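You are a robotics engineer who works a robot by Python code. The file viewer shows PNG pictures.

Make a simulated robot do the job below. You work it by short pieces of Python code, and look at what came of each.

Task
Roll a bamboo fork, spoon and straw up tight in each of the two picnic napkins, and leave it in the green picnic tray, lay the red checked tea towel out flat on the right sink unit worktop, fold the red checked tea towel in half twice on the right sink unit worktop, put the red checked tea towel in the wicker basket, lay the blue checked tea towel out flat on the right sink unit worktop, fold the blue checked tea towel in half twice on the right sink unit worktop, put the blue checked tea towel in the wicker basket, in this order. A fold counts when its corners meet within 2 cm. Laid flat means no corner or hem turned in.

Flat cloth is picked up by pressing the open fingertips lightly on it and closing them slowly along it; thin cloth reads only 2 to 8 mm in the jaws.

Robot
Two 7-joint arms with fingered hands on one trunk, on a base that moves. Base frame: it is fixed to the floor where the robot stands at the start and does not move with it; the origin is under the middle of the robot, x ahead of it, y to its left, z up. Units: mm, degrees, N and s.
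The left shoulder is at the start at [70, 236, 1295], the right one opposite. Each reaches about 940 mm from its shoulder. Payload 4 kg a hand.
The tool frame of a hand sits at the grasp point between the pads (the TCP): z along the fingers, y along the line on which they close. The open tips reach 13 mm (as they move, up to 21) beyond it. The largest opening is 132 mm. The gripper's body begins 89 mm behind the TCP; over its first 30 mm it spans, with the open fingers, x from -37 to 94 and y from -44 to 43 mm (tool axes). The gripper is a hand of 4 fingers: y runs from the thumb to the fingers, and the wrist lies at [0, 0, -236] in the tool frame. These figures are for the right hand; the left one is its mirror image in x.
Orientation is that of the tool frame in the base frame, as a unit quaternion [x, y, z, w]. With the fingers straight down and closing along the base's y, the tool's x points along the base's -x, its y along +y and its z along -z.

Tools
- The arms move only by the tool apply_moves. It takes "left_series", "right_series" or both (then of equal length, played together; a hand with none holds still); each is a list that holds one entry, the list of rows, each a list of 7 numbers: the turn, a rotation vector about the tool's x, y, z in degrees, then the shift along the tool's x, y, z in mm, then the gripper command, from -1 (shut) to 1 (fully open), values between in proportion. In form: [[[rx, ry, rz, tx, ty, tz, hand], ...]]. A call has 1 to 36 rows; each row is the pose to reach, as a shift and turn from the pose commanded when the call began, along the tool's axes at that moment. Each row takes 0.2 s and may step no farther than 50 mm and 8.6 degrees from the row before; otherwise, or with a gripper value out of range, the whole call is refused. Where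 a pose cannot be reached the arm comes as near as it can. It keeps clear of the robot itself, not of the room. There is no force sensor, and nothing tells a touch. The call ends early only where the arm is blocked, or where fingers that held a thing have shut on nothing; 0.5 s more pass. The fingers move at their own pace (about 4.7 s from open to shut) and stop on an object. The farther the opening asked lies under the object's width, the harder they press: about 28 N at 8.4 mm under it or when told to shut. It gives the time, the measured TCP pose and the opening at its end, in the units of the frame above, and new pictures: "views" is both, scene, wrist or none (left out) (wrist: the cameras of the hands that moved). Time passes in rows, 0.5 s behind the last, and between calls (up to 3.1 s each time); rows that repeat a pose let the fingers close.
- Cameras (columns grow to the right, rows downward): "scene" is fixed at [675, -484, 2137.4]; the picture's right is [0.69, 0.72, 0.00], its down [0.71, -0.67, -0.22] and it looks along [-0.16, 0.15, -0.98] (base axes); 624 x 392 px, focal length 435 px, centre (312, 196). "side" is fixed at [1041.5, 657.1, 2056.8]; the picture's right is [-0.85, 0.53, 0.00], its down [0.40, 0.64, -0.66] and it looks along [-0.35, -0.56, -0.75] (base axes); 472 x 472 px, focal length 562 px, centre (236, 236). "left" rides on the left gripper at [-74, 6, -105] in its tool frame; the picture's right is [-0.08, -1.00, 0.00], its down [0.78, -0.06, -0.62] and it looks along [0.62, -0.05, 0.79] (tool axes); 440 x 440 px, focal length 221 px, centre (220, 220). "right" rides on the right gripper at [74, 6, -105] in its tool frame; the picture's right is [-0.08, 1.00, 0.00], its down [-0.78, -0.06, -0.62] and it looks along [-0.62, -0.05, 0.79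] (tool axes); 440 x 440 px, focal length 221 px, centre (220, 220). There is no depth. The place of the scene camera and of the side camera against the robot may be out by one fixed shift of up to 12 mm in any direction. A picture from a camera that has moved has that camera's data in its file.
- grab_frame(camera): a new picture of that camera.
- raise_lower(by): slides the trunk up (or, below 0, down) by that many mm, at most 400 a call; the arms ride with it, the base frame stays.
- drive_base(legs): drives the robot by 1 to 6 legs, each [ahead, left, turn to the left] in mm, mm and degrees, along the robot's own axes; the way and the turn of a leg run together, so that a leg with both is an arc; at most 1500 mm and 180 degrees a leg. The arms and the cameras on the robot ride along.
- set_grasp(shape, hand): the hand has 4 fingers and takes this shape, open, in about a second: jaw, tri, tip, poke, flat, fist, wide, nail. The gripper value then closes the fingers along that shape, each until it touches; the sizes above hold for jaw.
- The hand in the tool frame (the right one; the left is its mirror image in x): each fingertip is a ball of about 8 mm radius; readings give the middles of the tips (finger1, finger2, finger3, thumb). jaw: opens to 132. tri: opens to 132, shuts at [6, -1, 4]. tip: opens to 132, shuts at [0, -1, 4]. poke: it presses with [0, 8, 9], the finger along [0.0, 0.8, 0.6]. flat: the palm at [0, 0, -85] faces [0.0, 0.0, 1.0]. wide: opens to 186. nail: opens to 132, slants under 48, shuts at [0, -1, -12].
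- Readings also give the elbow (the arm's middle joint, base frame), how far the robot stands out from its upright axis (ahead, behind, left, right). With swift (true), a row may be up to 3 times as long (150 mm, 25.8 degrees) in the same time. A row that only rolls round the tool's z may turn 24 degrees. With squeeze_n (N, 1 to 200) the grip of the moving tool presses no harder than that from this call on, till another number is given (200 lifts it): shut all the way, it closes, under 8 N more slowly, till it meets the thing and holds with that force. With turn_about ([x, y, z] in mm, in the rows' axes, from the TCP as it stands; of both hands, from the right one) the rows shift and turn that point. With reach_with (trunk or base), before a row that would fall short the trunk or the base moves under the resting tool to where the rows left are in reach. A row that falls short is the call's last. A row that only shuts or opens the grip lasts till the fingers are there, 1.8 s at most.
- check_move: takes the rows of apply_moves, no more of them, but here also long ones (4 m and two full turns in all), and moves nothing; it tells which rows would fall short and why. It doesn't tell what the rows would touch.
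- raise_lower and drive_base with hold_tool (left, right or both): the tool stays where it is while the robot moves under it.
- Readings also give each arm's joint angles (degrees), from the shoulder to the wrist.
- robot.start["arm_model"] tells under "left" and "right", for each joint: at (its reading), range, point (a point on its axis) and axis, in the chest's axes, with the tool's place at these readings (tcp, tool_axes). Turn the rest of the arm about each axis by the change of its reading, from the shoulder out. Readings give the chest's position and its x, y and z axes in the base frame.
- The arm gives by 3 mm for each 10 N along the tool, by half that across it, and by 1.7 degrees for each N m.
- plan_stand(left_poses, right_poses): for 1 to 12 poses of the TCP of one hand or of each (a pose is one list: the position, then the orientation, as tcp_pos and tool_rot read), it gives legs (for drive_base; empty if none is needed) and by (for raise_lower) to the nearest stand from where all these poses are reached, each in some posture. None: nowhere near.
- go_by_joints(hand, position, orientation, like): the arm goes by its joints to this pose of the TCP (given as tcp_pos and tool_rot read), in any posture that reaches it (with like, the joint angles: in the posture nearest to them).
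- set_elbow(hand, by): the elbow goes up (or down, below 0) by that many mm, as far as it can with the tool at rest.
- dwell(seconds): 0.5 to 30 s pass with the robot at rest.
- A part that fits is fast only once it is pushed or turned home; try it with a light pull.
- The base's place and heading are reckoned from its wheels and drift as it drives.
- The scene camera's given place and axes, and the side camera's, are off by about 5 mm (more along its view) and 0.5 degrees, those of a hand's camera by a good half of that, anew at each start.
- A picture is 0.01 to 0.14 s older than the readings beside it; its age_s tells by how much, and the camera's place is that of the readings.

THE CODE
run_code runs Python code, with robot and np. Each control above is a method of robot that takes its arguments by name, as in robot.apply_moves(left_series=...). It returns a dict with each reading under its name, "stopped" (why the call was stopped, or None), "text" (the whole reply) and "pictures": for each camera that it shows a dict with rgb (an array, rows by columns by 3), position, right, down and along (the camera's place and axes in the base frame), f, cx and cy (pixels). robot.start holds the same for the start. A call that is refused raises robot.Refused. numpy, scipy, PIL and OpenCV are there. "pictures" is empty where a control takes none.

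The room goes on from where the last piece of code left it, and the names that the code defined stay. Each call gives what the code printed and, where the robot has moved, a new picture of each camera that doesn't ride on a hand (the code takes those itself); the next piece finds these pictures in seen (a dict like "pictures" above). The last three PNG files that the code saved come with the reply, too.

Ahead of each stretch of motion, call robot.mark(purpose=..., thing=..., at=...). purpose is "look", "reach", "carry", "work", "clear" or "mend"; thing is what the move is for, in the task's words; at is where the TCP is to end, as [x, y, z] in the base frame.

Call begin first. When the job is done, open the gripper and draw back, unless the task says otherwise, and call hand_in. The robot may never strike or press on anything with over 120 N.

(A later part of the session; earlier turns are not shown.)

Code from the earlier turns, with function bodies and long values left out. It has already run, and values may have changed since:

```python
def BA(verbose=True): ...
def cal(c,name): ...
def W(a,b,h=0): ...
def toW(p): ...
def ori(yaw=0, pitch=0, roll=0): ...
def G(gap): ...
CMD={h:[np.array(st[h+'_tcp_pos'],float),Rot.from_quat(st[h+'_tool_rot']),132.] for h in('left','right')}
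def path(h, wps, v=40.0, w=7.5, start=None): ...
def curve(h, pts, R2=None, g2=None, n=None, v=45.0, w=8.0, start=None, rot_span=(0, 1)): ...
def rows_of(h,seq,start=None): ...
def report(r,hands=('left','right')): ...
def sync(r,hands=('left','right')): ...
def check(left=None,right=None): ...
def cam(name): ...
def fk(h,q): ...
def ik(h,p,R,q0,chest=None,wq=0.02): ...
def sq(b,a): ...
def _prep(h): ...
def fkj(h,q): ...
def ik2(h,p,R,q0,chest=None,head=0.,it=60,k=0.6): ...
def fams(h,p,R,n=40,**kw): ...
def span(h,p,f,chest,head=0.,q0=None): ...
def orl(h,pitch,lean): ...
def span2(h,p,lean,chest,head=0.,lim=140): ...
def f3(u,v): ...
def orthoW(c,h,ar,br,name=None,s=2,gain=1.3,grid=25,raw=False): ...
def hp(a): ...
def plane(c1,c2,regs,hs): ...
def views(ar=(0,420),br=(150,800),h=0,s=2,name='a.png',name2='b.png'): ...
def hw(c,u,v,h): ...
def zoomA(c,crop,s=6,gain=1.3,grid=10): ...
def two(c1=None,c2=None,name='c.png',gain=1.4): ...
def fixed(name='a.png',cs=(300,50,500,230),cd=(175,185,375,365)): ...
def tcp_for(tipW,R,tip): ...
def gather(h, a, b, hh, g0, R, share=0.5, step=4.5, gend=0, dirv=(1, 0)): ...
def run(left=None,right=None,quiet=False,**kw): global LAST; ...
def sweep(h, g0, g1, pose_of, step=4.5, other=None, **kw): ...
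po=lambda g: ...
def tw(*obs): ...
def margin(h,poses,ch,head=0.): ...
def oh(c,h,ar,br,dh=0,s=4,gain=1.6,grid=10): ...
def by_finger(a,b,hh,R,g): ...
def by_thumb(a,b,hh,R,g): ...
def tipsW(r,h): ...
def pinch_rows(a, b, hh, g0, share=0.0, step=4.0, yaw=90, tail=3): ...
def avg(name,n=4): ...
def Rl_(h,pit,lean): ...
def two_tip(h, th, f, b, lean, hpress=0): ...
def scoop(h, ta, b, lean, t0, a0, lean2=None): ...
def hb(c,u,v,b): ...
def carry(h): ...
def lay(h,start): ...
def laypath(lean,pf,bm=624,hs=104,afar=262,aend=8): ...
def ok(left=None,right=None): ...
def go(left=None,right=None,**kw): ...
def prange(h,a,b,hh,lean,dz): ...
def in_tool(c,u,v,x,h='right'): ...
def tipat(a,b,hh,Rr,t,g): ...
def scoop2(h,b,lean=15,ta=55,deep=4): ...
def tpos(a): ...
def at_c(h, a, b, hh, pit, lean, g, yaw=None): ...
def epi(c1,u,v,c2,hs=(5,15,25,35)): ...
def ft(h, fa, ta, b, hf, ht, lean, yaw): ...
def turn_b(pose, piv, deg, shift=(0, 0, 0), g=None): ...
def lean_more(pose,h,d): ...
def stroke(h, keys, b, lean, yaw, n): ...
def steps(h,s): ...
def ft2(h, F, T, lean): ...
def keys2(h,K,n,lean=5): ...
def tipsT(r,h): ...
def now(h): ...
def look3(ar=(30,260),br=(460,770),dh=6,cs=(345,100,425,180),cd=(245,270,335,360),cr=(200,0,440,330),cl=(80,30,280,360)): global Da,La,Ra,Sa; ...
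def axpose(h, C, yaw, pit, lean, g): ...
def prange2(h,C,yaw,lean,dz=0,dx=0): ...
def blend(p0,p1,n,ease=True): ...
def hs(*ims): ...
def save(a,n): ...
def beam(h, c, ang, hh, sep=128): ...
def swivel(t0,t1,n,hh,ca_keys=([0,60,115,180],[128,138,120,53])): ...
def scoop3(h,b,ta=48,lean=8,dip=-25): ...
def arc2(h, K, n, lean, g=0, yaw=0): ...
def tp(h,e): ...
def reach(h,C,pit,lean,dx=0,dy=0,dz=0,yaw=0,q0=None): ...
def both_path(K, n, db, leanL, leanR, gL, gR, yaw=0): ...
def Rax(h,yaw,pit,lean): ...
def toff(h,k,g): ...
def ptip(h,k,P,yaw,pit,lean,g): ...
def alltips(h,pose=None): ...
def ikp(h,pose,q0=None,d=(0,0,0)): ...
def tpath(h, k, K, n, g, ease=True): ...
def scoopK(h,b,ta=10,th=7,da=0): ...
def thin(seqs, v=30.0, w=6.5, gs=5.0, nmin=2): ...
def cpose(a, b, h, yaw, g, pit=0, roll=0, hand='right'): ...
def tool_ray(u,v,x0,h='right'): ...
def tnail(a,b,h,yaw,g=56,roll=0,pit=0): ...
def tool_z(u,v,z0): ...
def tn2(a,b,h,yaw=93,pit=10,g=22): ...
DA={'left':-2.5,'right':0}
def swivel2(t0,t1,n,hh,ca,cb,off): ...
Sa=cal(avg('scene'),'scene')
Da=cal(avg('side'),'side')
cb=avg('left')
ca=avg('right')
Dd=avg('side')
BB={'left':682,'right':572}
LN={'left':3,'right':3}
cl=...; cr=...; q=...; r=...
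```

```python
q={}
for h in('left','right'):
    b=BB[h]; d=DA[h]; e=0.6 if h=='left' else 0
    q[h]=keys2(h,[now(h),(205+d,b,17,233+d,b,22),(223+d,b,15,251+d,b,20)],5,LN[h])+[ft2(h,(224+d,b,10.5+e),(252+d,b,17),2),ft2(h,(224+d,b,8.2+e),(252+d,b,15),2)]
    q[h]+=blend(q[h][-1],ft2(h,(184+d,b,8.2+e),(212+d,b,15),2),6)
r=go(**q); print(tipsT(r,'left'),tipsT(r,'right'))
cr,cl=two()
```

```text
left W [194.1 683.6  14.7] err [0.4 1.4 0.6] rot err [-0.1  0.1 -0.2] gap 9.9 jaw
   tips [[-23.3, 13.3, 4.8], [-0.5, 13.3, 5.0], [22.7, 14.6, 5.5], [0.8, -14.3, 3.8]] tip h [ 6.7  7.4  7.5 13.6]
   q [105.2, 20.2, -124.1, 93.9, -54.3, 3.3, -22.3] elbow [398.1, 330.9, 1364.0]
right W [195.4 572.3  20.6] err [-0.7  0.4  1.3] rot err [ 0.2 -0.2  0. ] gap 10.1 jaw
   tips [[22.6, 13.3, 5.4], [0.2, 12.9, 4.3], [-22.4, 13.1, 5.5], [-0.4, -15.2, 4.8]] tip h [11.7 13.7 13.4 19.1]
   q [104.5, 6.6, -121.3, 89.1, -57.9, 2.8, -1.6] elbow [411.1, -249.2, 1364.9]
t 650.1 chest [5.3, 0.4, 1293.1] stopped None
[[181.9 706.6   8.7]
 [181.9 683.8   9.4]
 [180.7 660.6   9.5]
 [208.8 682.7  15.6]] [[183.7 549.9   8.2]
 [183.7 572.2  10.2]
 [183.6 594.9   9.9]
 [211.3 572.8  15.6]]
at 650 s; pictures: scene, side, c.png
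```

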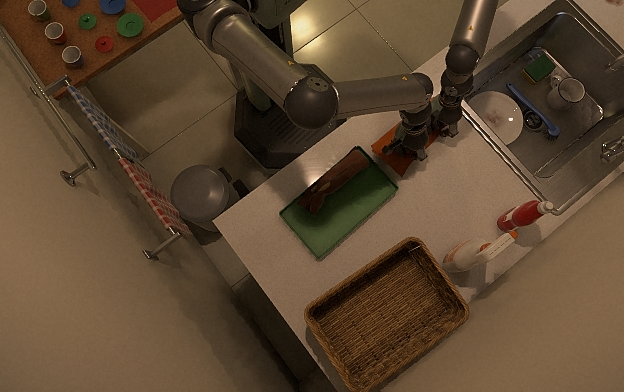

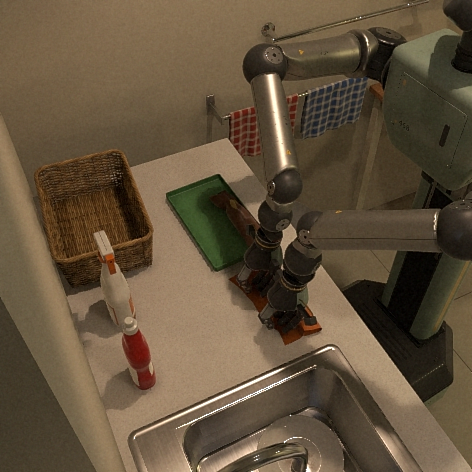

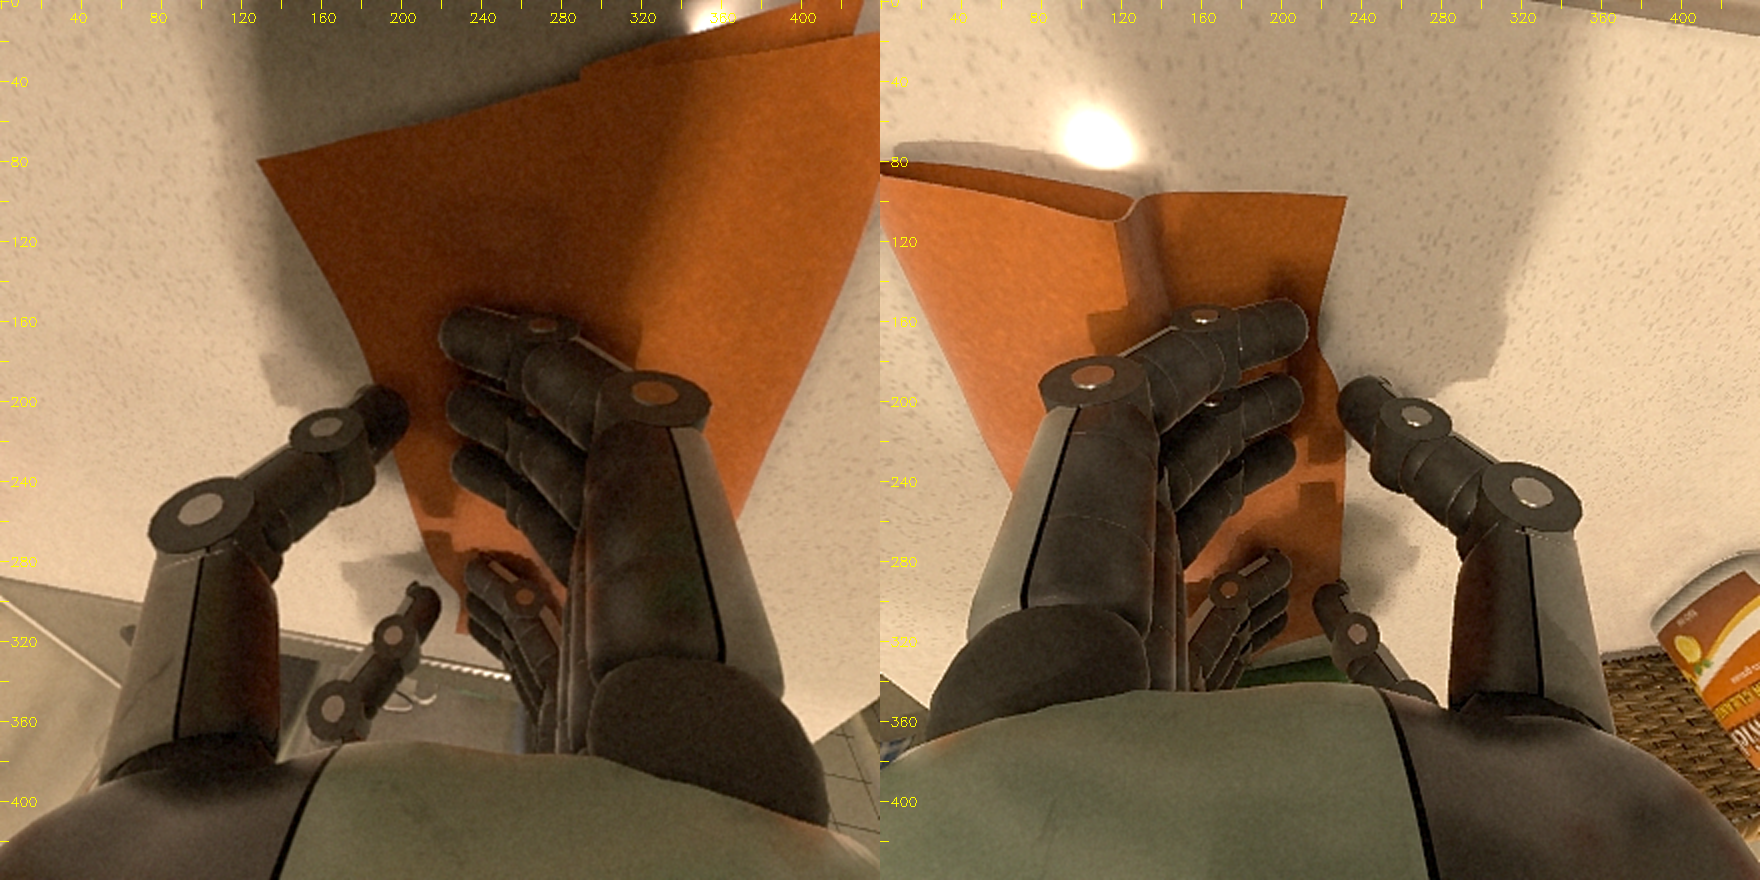

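```python
sl=blend(CMD['left'],ft2('left',(221.5,682,8.8),(249.5,682,15),2),5)
sr=blend(CMD['right'],ft2('right',(206,572,7.6),(234,572,15),2),5)
pl=axpose('left',(140,795,80),0,0,8,20)
sl+=curve('left',[W(236,684,60),W(170,770,90),pl[0]],pl[1],20,n=9,start=sl[-1])
pr=ptip('right',2,(176,618,34),0,-30,0,20)
sr+=curve('right',[W(220,572,55),W(200,600,62),pr[0]],pr[1],20,n=9,start=sr[-1])
r=go(left=sl,right=sr)
cr,cl=two()
save(hs(oh(cr,'right',(70,250),(480,760),dh=9,s=3.2),oh(cl,'left',(70,250),(480,760),dh=9,s=3.2)),'a.png')
```

```text
left W [139.5 797.5  81.6] err [ 0.5  1.9 -0.9] rot err [0.2 0.2 0. ] gap 19.4 jaw
   tips [[-24.1, 18.6, 6.0], [0.0, 17.7, 4.7], [23.8, 18.7, 5.4], [-0.9, -19.8, 3.9]] tip h [72.2 76.9 79.6 77.7]
   q [115.0, 39.4, -125.9, 100.0, -60.6, 20.1, -36.0] elbow [335.9, 436.0, 1398.0]
right W [188.5 618.8  52. ] err [-0.6  0.8  1.2] rot err [ 0.  -0.3 -0.2] gap 19.8 jaw
   tips [[23.4, 17.9, 4.8], [0.4, 18.6, 5.0], [-23.2, 18.5, 5.4], [-0.5, -19.0, 5.0]] tip h [38.8 38.4 38.1 57.2]
   q [108.1, -3.4, -121.0, 95.9, -63.7, -14.6, 14.2] elbow [403.1, -188.0, 1385.9]
t 653.6 chest [5.4, 1.1, 1293.7] stopped None
at 654 s; pictures: scene, side, c.png, a.png
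```

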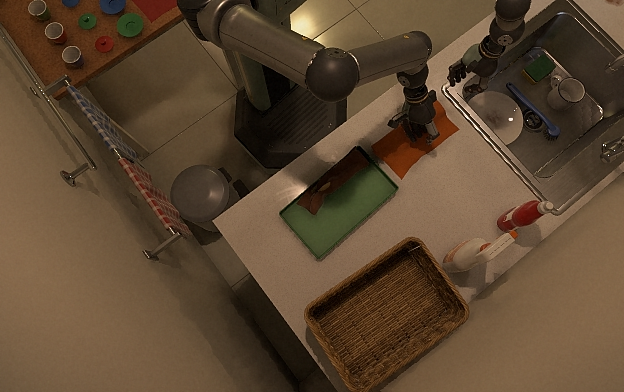

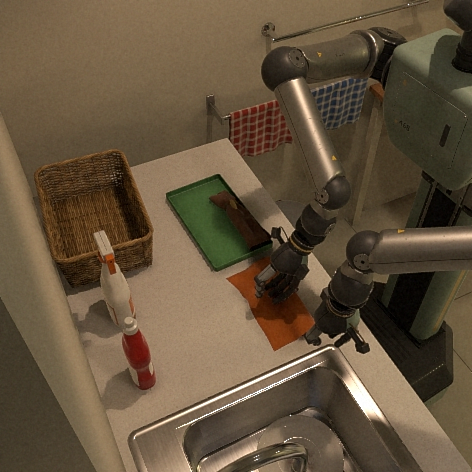

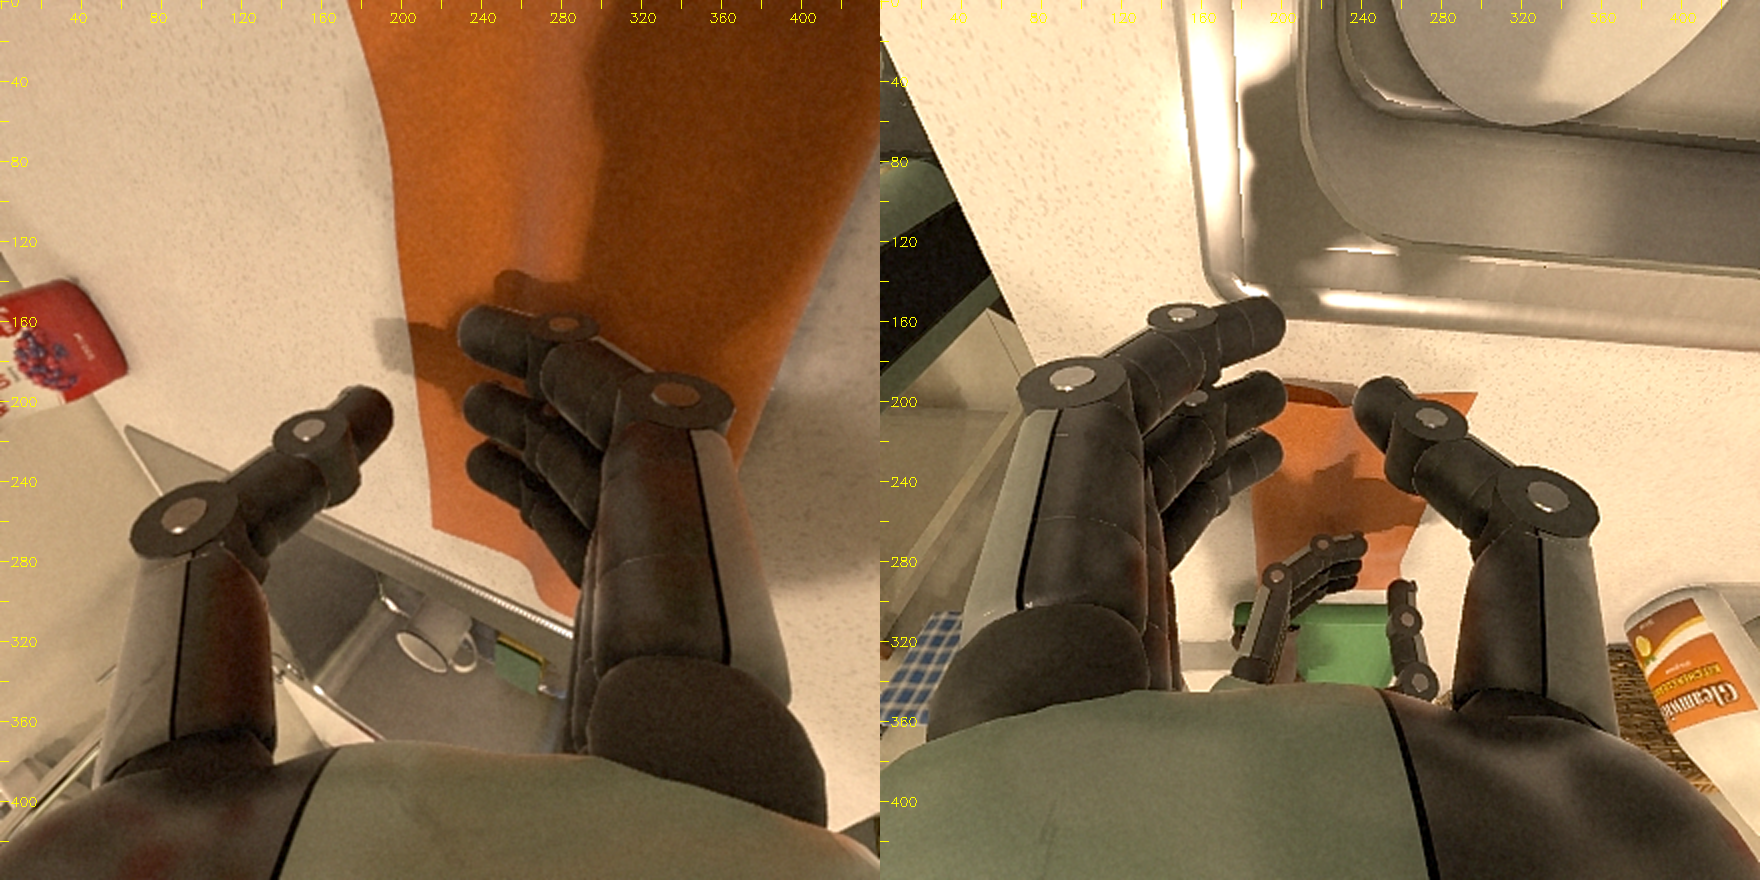

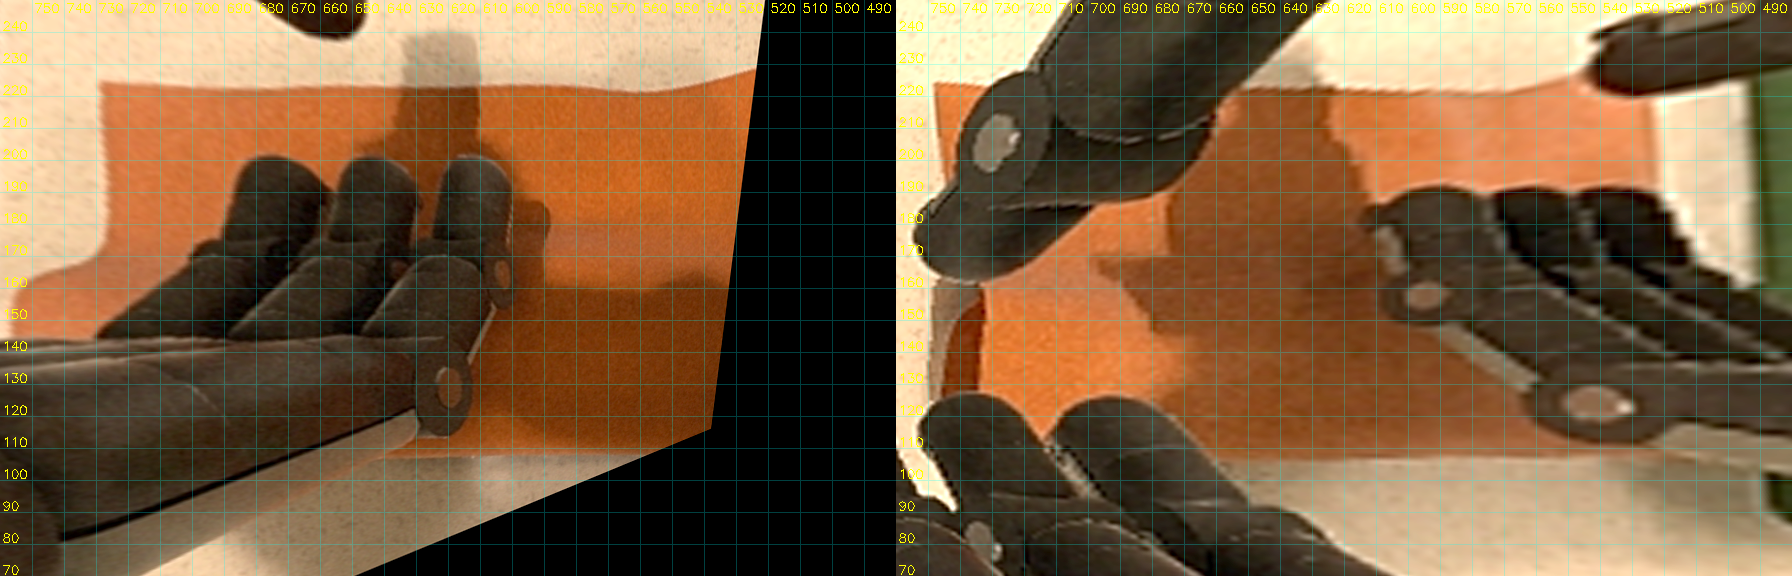

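```python
cb=avg('left'); Dd=avg('side'); Ss=avg('scene')
save(zoomA(cb,(175,170,310,225),11,2.2,10),'a.png')
save(zoomA(Dd,(215,250,335,360),9,1.7,10),'b.png')
save(zoomA(Ss,(360,120,430,190),13,1.9,10),'c.png')
```

```text
at 654 s; pictures: a.png, b.png, c.png
```

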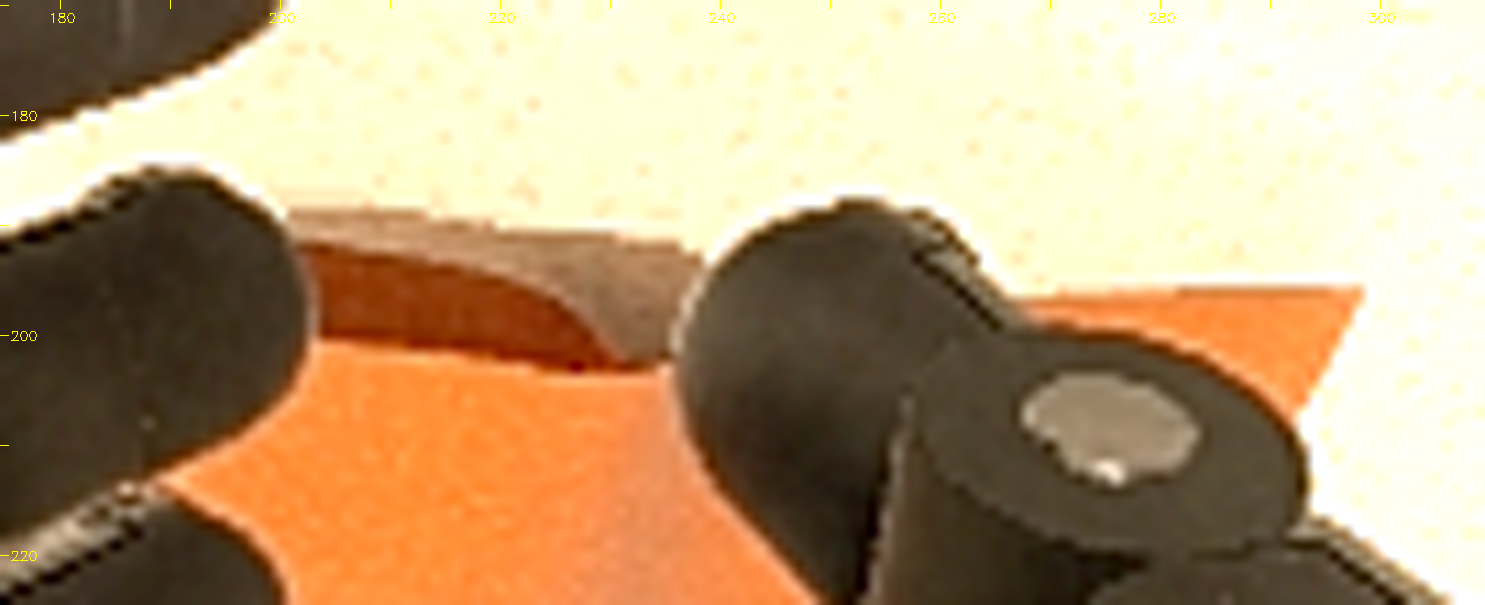

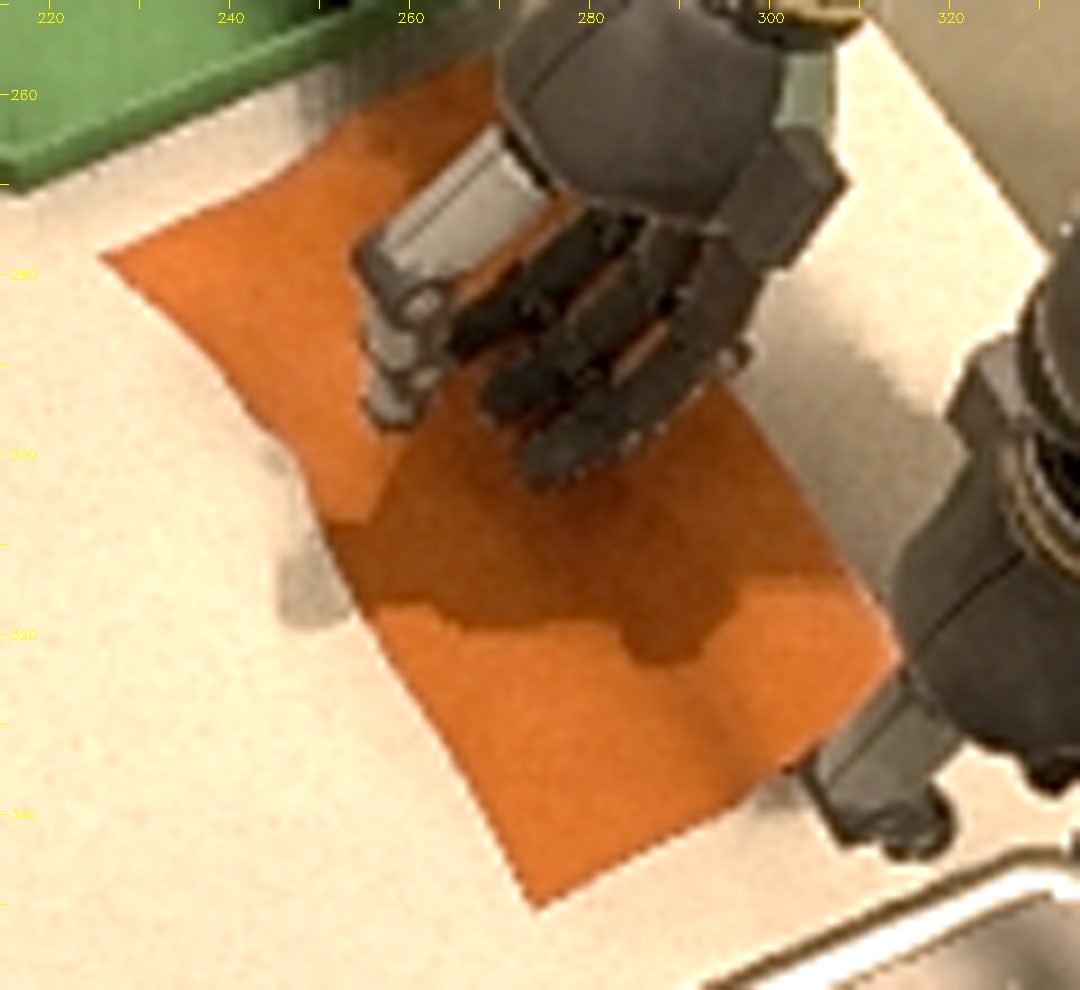

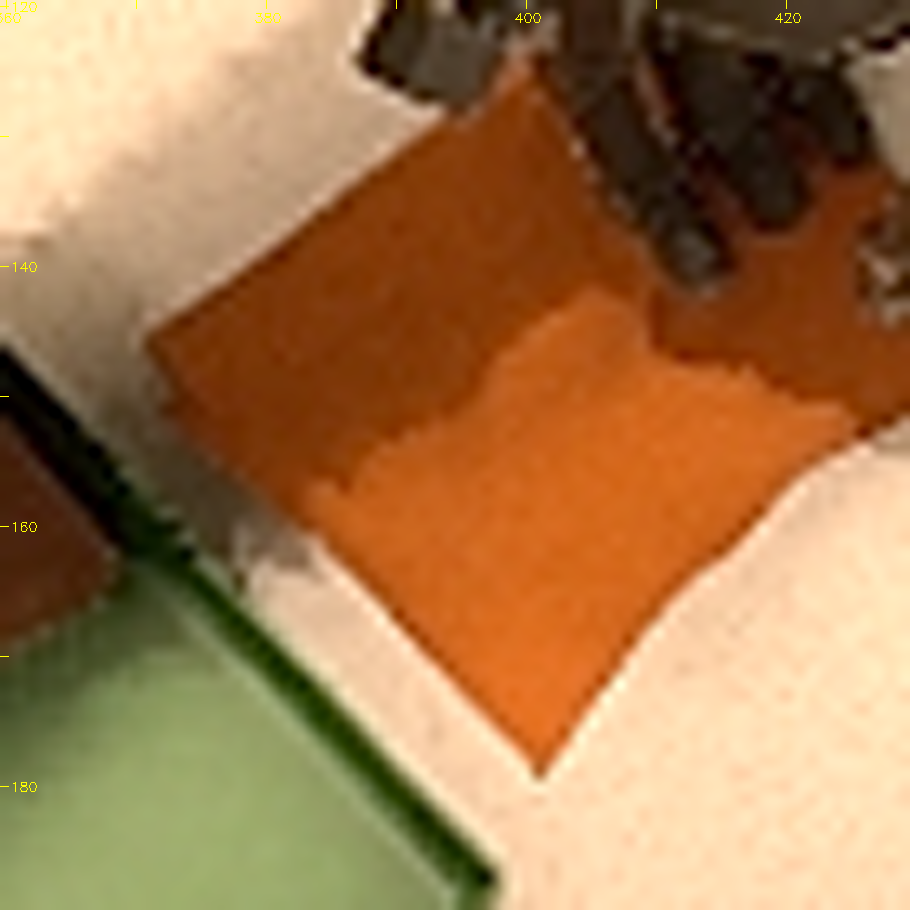

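```python
robot.mark(purpose='reach',thing='orange picnic napkin roll',at=[float(x) for x in W(134,626,18)])
b=626
q=thin({'right':keys2('right',[now('right'),(130,622,44,190,622,52),(96,b,32,178,b,34),(95,b,9.3,176,b,10.3)],120,0)},v=18,gs=5)
r=go(**q,squeeze_n=7)
sr=[axpose('right',(134.5,b,9.8),0,0,0,g) for g in(57,51,45,39,34,29,24,19,14,14,14)]
r=go(right=sr); print(tipsT(r,'right'))
cr,cl=two()
```

```text
right W [132.8 627.1  18.5] err [-1.7  1.1  0.7] rot err [ 0.1 -0.1 -0.1] gap 61.6 jaw
   tips [[22.7, 38.5, 6.4], [0.3, 39.3, 5.0], [-22.7, 38.9, 5.0], [-0.5, -40.2, 4.2]] tip h [12.  13.4 13.5 14.4]
   q [101.3, -2.0, -116.3, 81.0, -65.1, 14.8, -0.5] elbow [412.3, -195.0, 1348.1]
t 656.4 chest [5.1, 1.5, 1293.7] stopped None
right W [132.  627.6  19.8] err [-1.5  1.6  2. ] rot err [ 0.1 -0.1 -0.1] gap 28.4 jaw
   tips [[23.0, 22.9, 5.0], [0.2, 22.2, 5.1], [-23.3, 22.8, 4.7], [0.0, -23.0, 3.2]] tip h [14.7 14.7 15.1 16.6]
   q [101.4, -2.0, -116.1, 81.2, -65.2, 14.9, -0.4] elbow [412.0, -195.0, 1348.8]
t 660.0 chest [4.6, 1.6, 1293.6] stopped None
[[109.1 604.6  11.2]
 [109.8 627.4  11.2]
 [109.2 650.9  11.6]
 [155.  627.6  13.1]]
at 660 s; pictures: scene, side, c.png
```

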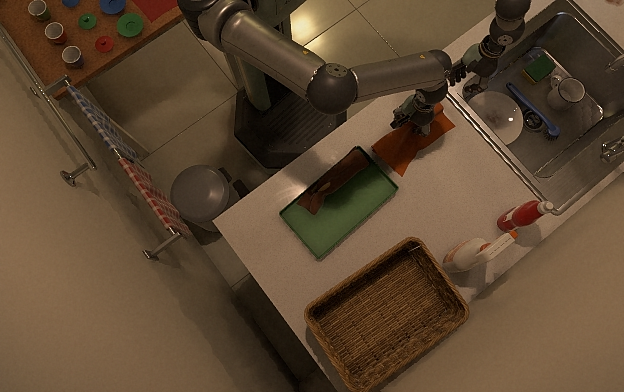

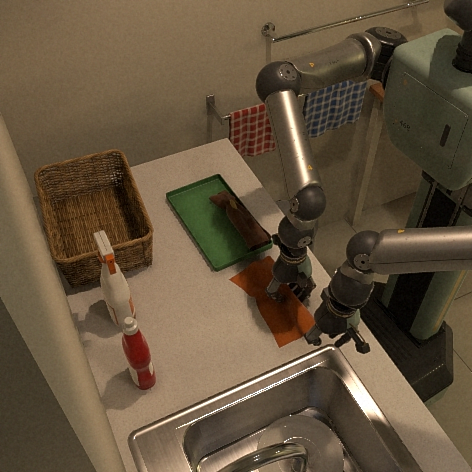

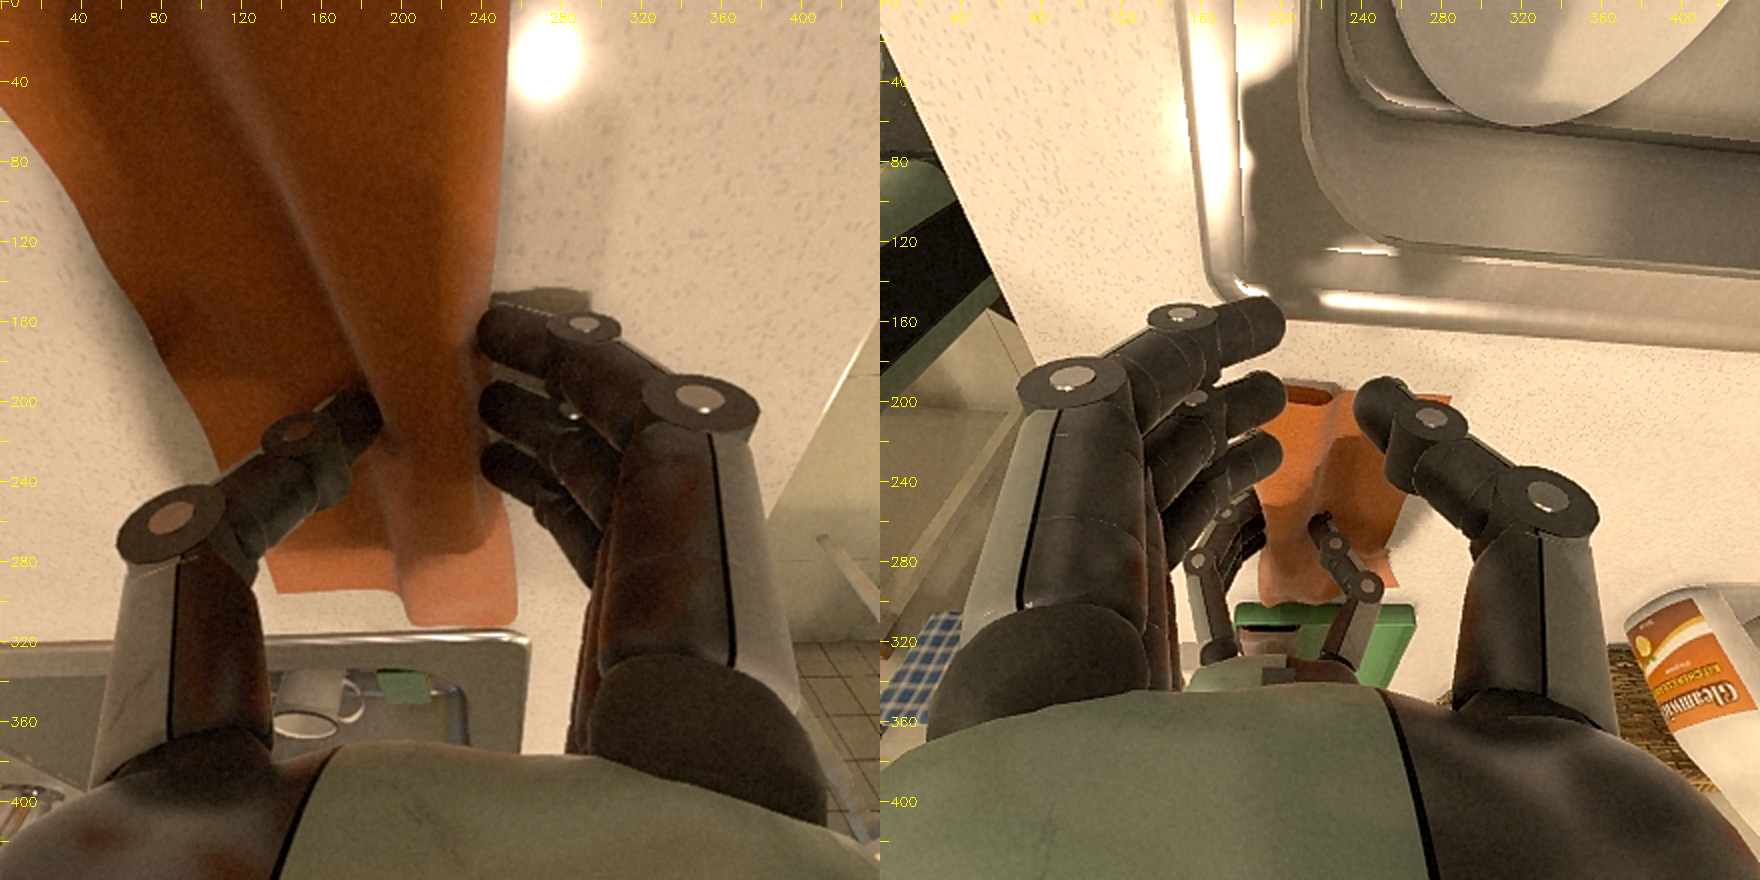

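```python
robot.mark(purpose='carry',thing='orange picnic napkin roll',at=[float(x) for x in W(225,345,25)])
sr=[axpose('right',(133.5,626,h_),0,0,0,4) for h_ in(12,15,19,24,30,36)]
r=go(right=sr); print(tipsT(r,'right'))
cr,cl=two()
S,D=fixed(cs=(350,80,470,200),cd=(220,240,340,360))
```

```text
right W [131.7 627.4  45.3] err [-0.8  1.4  1.3] rot err [ 0.1 -0.1 -0.1] gap 17.6 jaw
   tips [[23.3, 16.2, 4.3], [-0.6, 15.6, 4.5], [-23.2, 16.1, 4.9], [0.2, -14.3, 2.3]] tip h [40.9 40.8 40.4 43. ]
   q [104.6, -1.5, -115.5, 82.9, -65.8, 17.3, 0.7] elbow [408.9, -198.0, 1367.9]
t 662.3 chest [5.7, 1.5, 1293.3] stopped None
[[115.5 604.   37.4]
 [116.1 627.9  37.3]
 [115.6 650.5  36.9]
 [146.  627.2  39.5]]
at 664 s; pictures: scene, side, c.png, a.png
```

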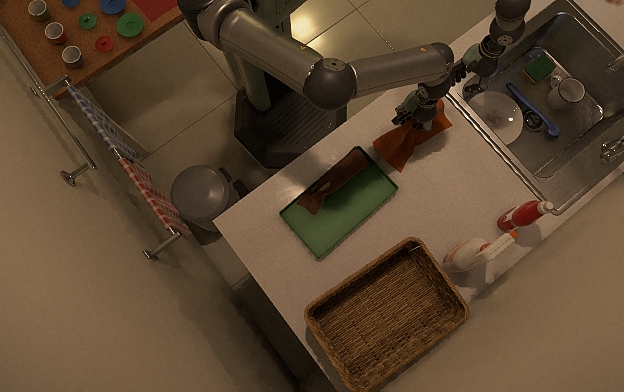

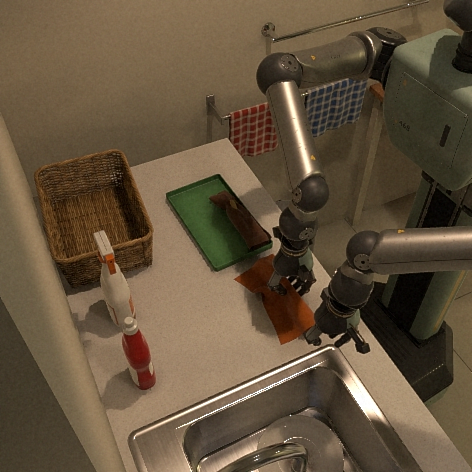

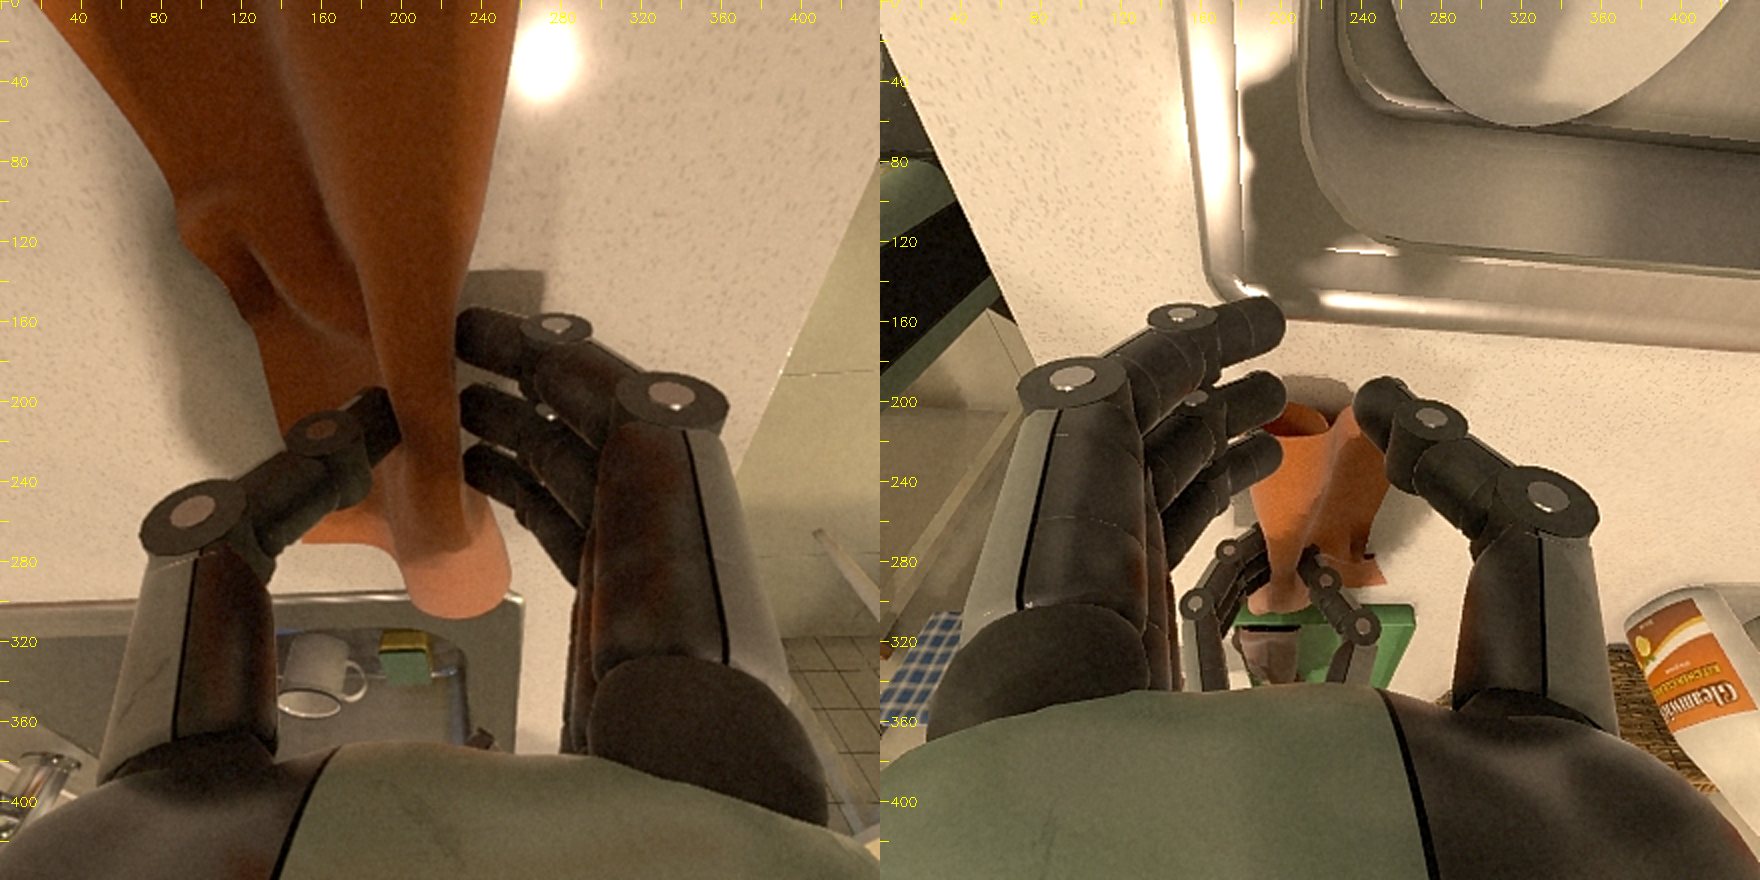

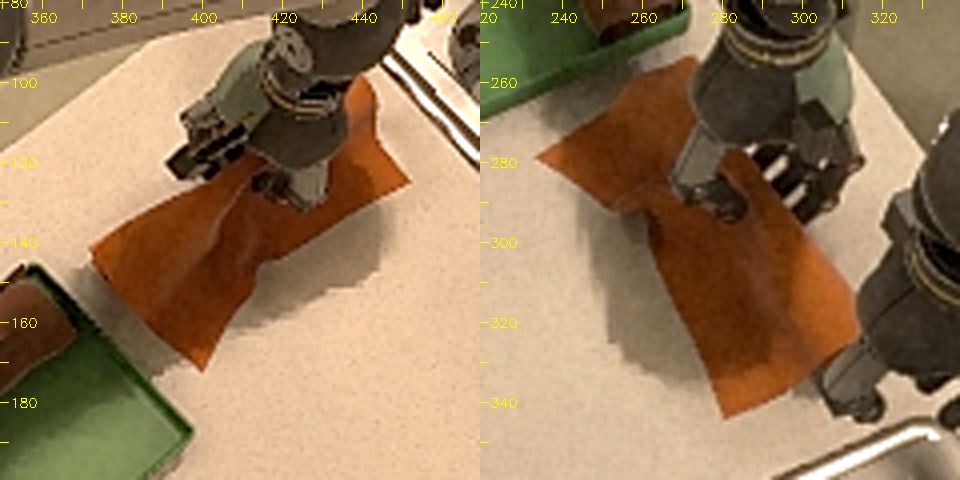

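```python
p=axpose('right',(176,343,92),3,8,0,4)
sr=curve('right',[W(132,626,105),W(165,560,112),W(176,400,106),p[0]],p[1],4,n=18)
pl=axpose('left',(190,600,85),0,0,10,45)
sl=[tuple(CMD['left'])]*6+curve('left',[W(160,700,100),pl[0]],pl[1],45,n=12)
r=go(right=sr,left=sl); print(tipsT(r,'right'))
cr,cl=two()
S,D=fixed(cs=(275,130,415,270),cd=(150,160,290,300))
```

```text
left W [189.3 601.1  87.9] err [0.3 0.3 0.5] rot err [ 0.1 -0.   0. ] gap 43.1 jaw
   tips [[-22.6, 29.3, 6.3], [-0.4, 30.1, 5.2], [22.9, 30.2, 6.5], [0.6, -31.9, 3.3]] tip h [77.7 82.7 85.4 84.8]
   q [108.2, 13.7, -116.5, 84.5, -59.8, 23.3, -21.9] elbow [400.9, 290.9, 1387.1]
right W [175.2 343.9  99.9] err [-0.4  0.9 -0.2] rot err [-0.1  0.   0. ] gap 17.6 jaw
   tips [[23.3, 16.2, 4.3], [-0.3, 14.6, 4.6], [-23.2, 16.1, 4.9], [0.2, -14.3, 2.3]] tip h [97.9 97.4 97.3 95.6]
   q [116.3, 32.3, -126.8, 93.5, -71.0, 27.5, -30.7] elbow [354.0, -400.0, 1412.9]
t 668.8 chest [5.8, -0.7, 1292.9] stopped None
[[159.8 319.7  94.4]
 [160.1 343.4  93.9]
 [157.4 366.2  93.8]
 [189.1 344.4  92.1]]
at 670 s; pictures: scene, side, c.png, a.png
```

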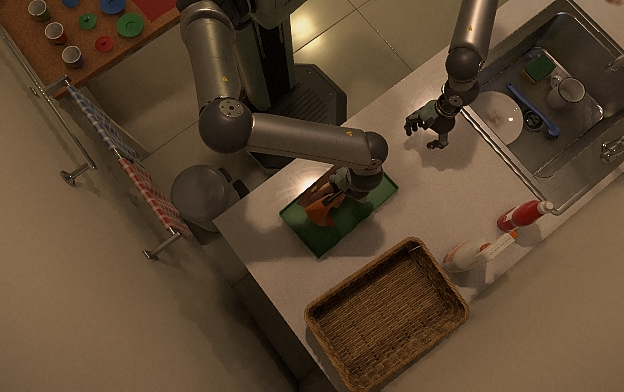

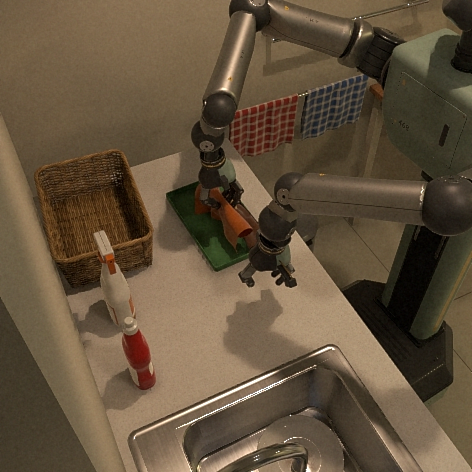

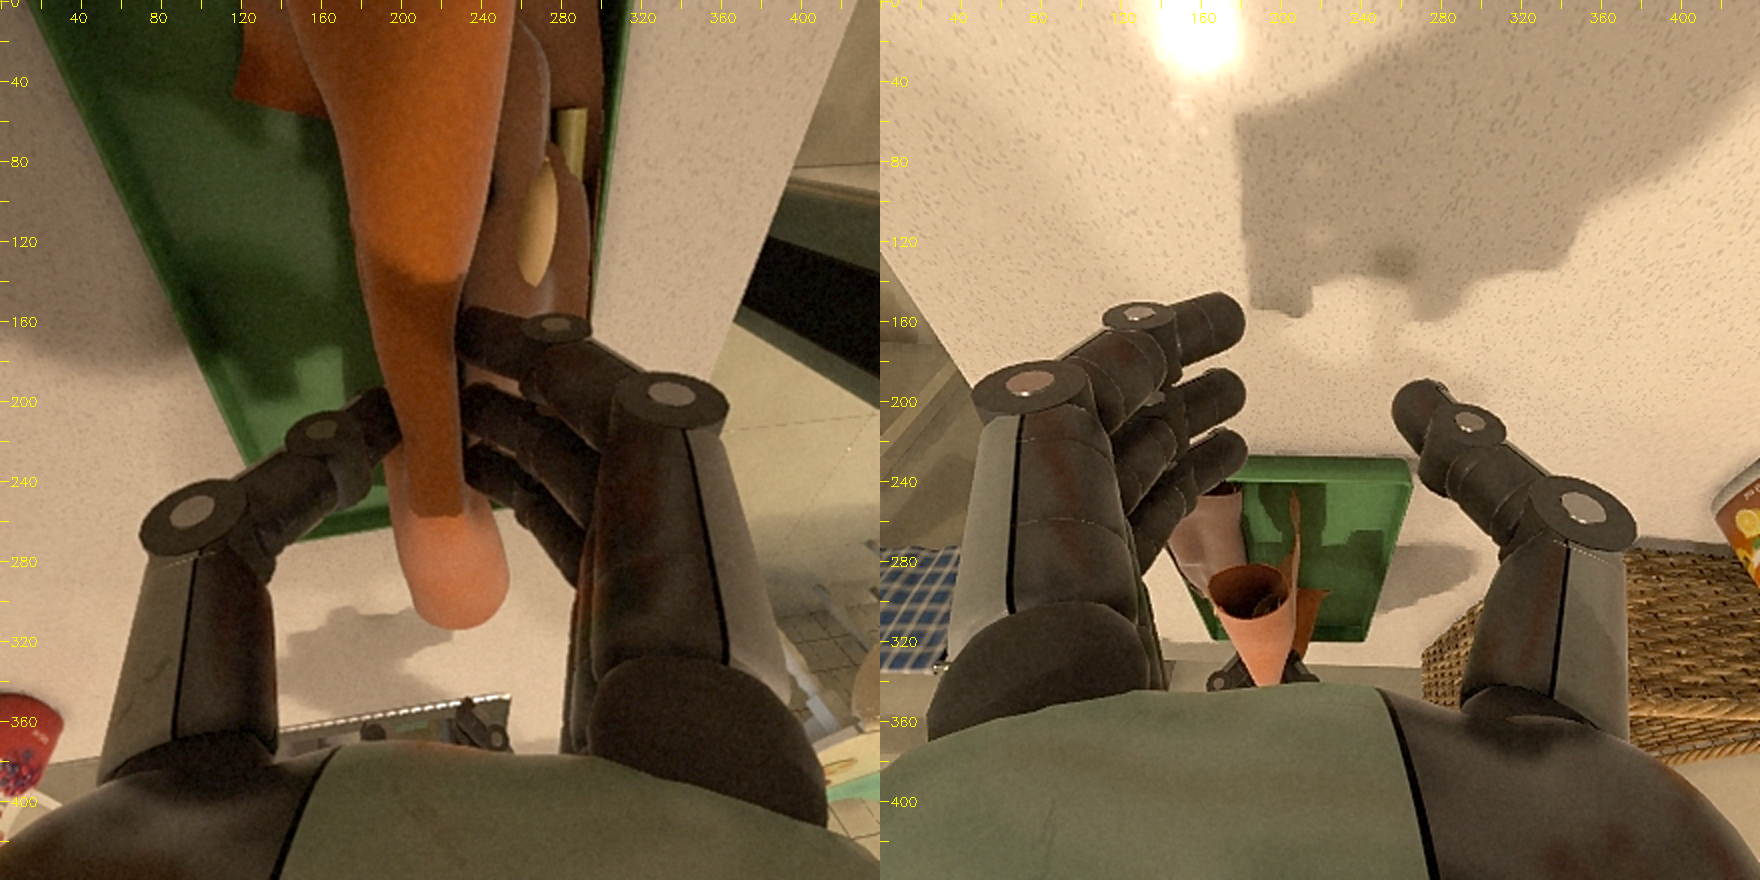

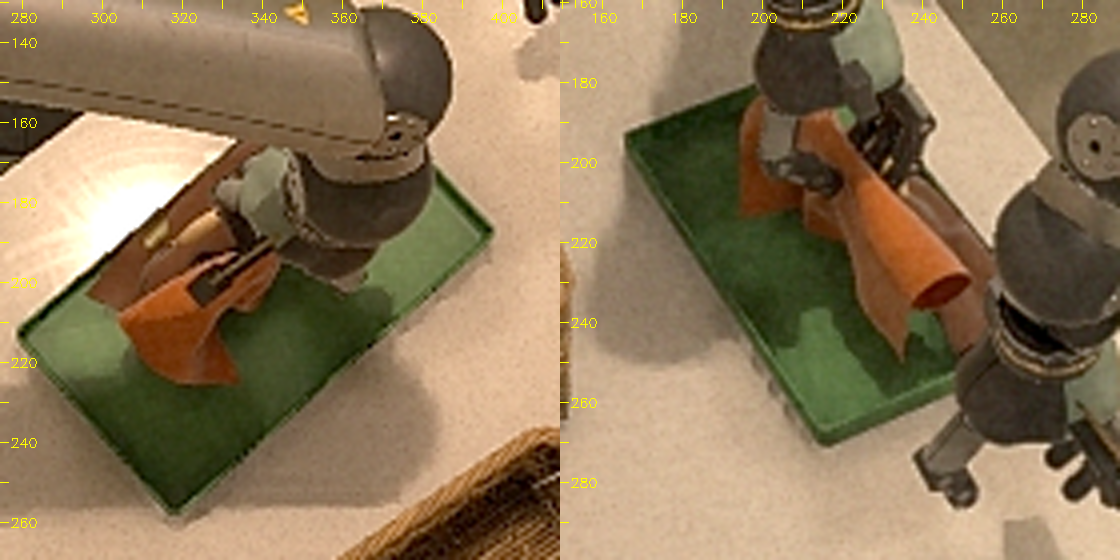

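```python
CL=cal(cl,'left'); CR=cal(cr,'right')
print('left corner',tw((CL,206,245),(D,235.3,249.5)))
print('right corner',tw((CL,223,294),(S,334,225.3),(D,194.7,213.3),(CR,116,48)))
print('tube left end',tw((CL,184,295),(D,245,232)))
save(hs(zoomA(avg('left'),(150,220,250,350),8,2.0,10),zoomA(avg('side'),(185,180,265,260),13,1.8,10)),'a.png')
```

```text
left corner (array([181., 432.,  -1.]), [2.2, 2.2])
right corner (array([226., 266.,   0.]), [5.6, 0.9, 3.1, 5.1])
tube left end (array([161., 450.,  80.]), [0.2, 0.2])
at 674 s; pictures: a.png
```

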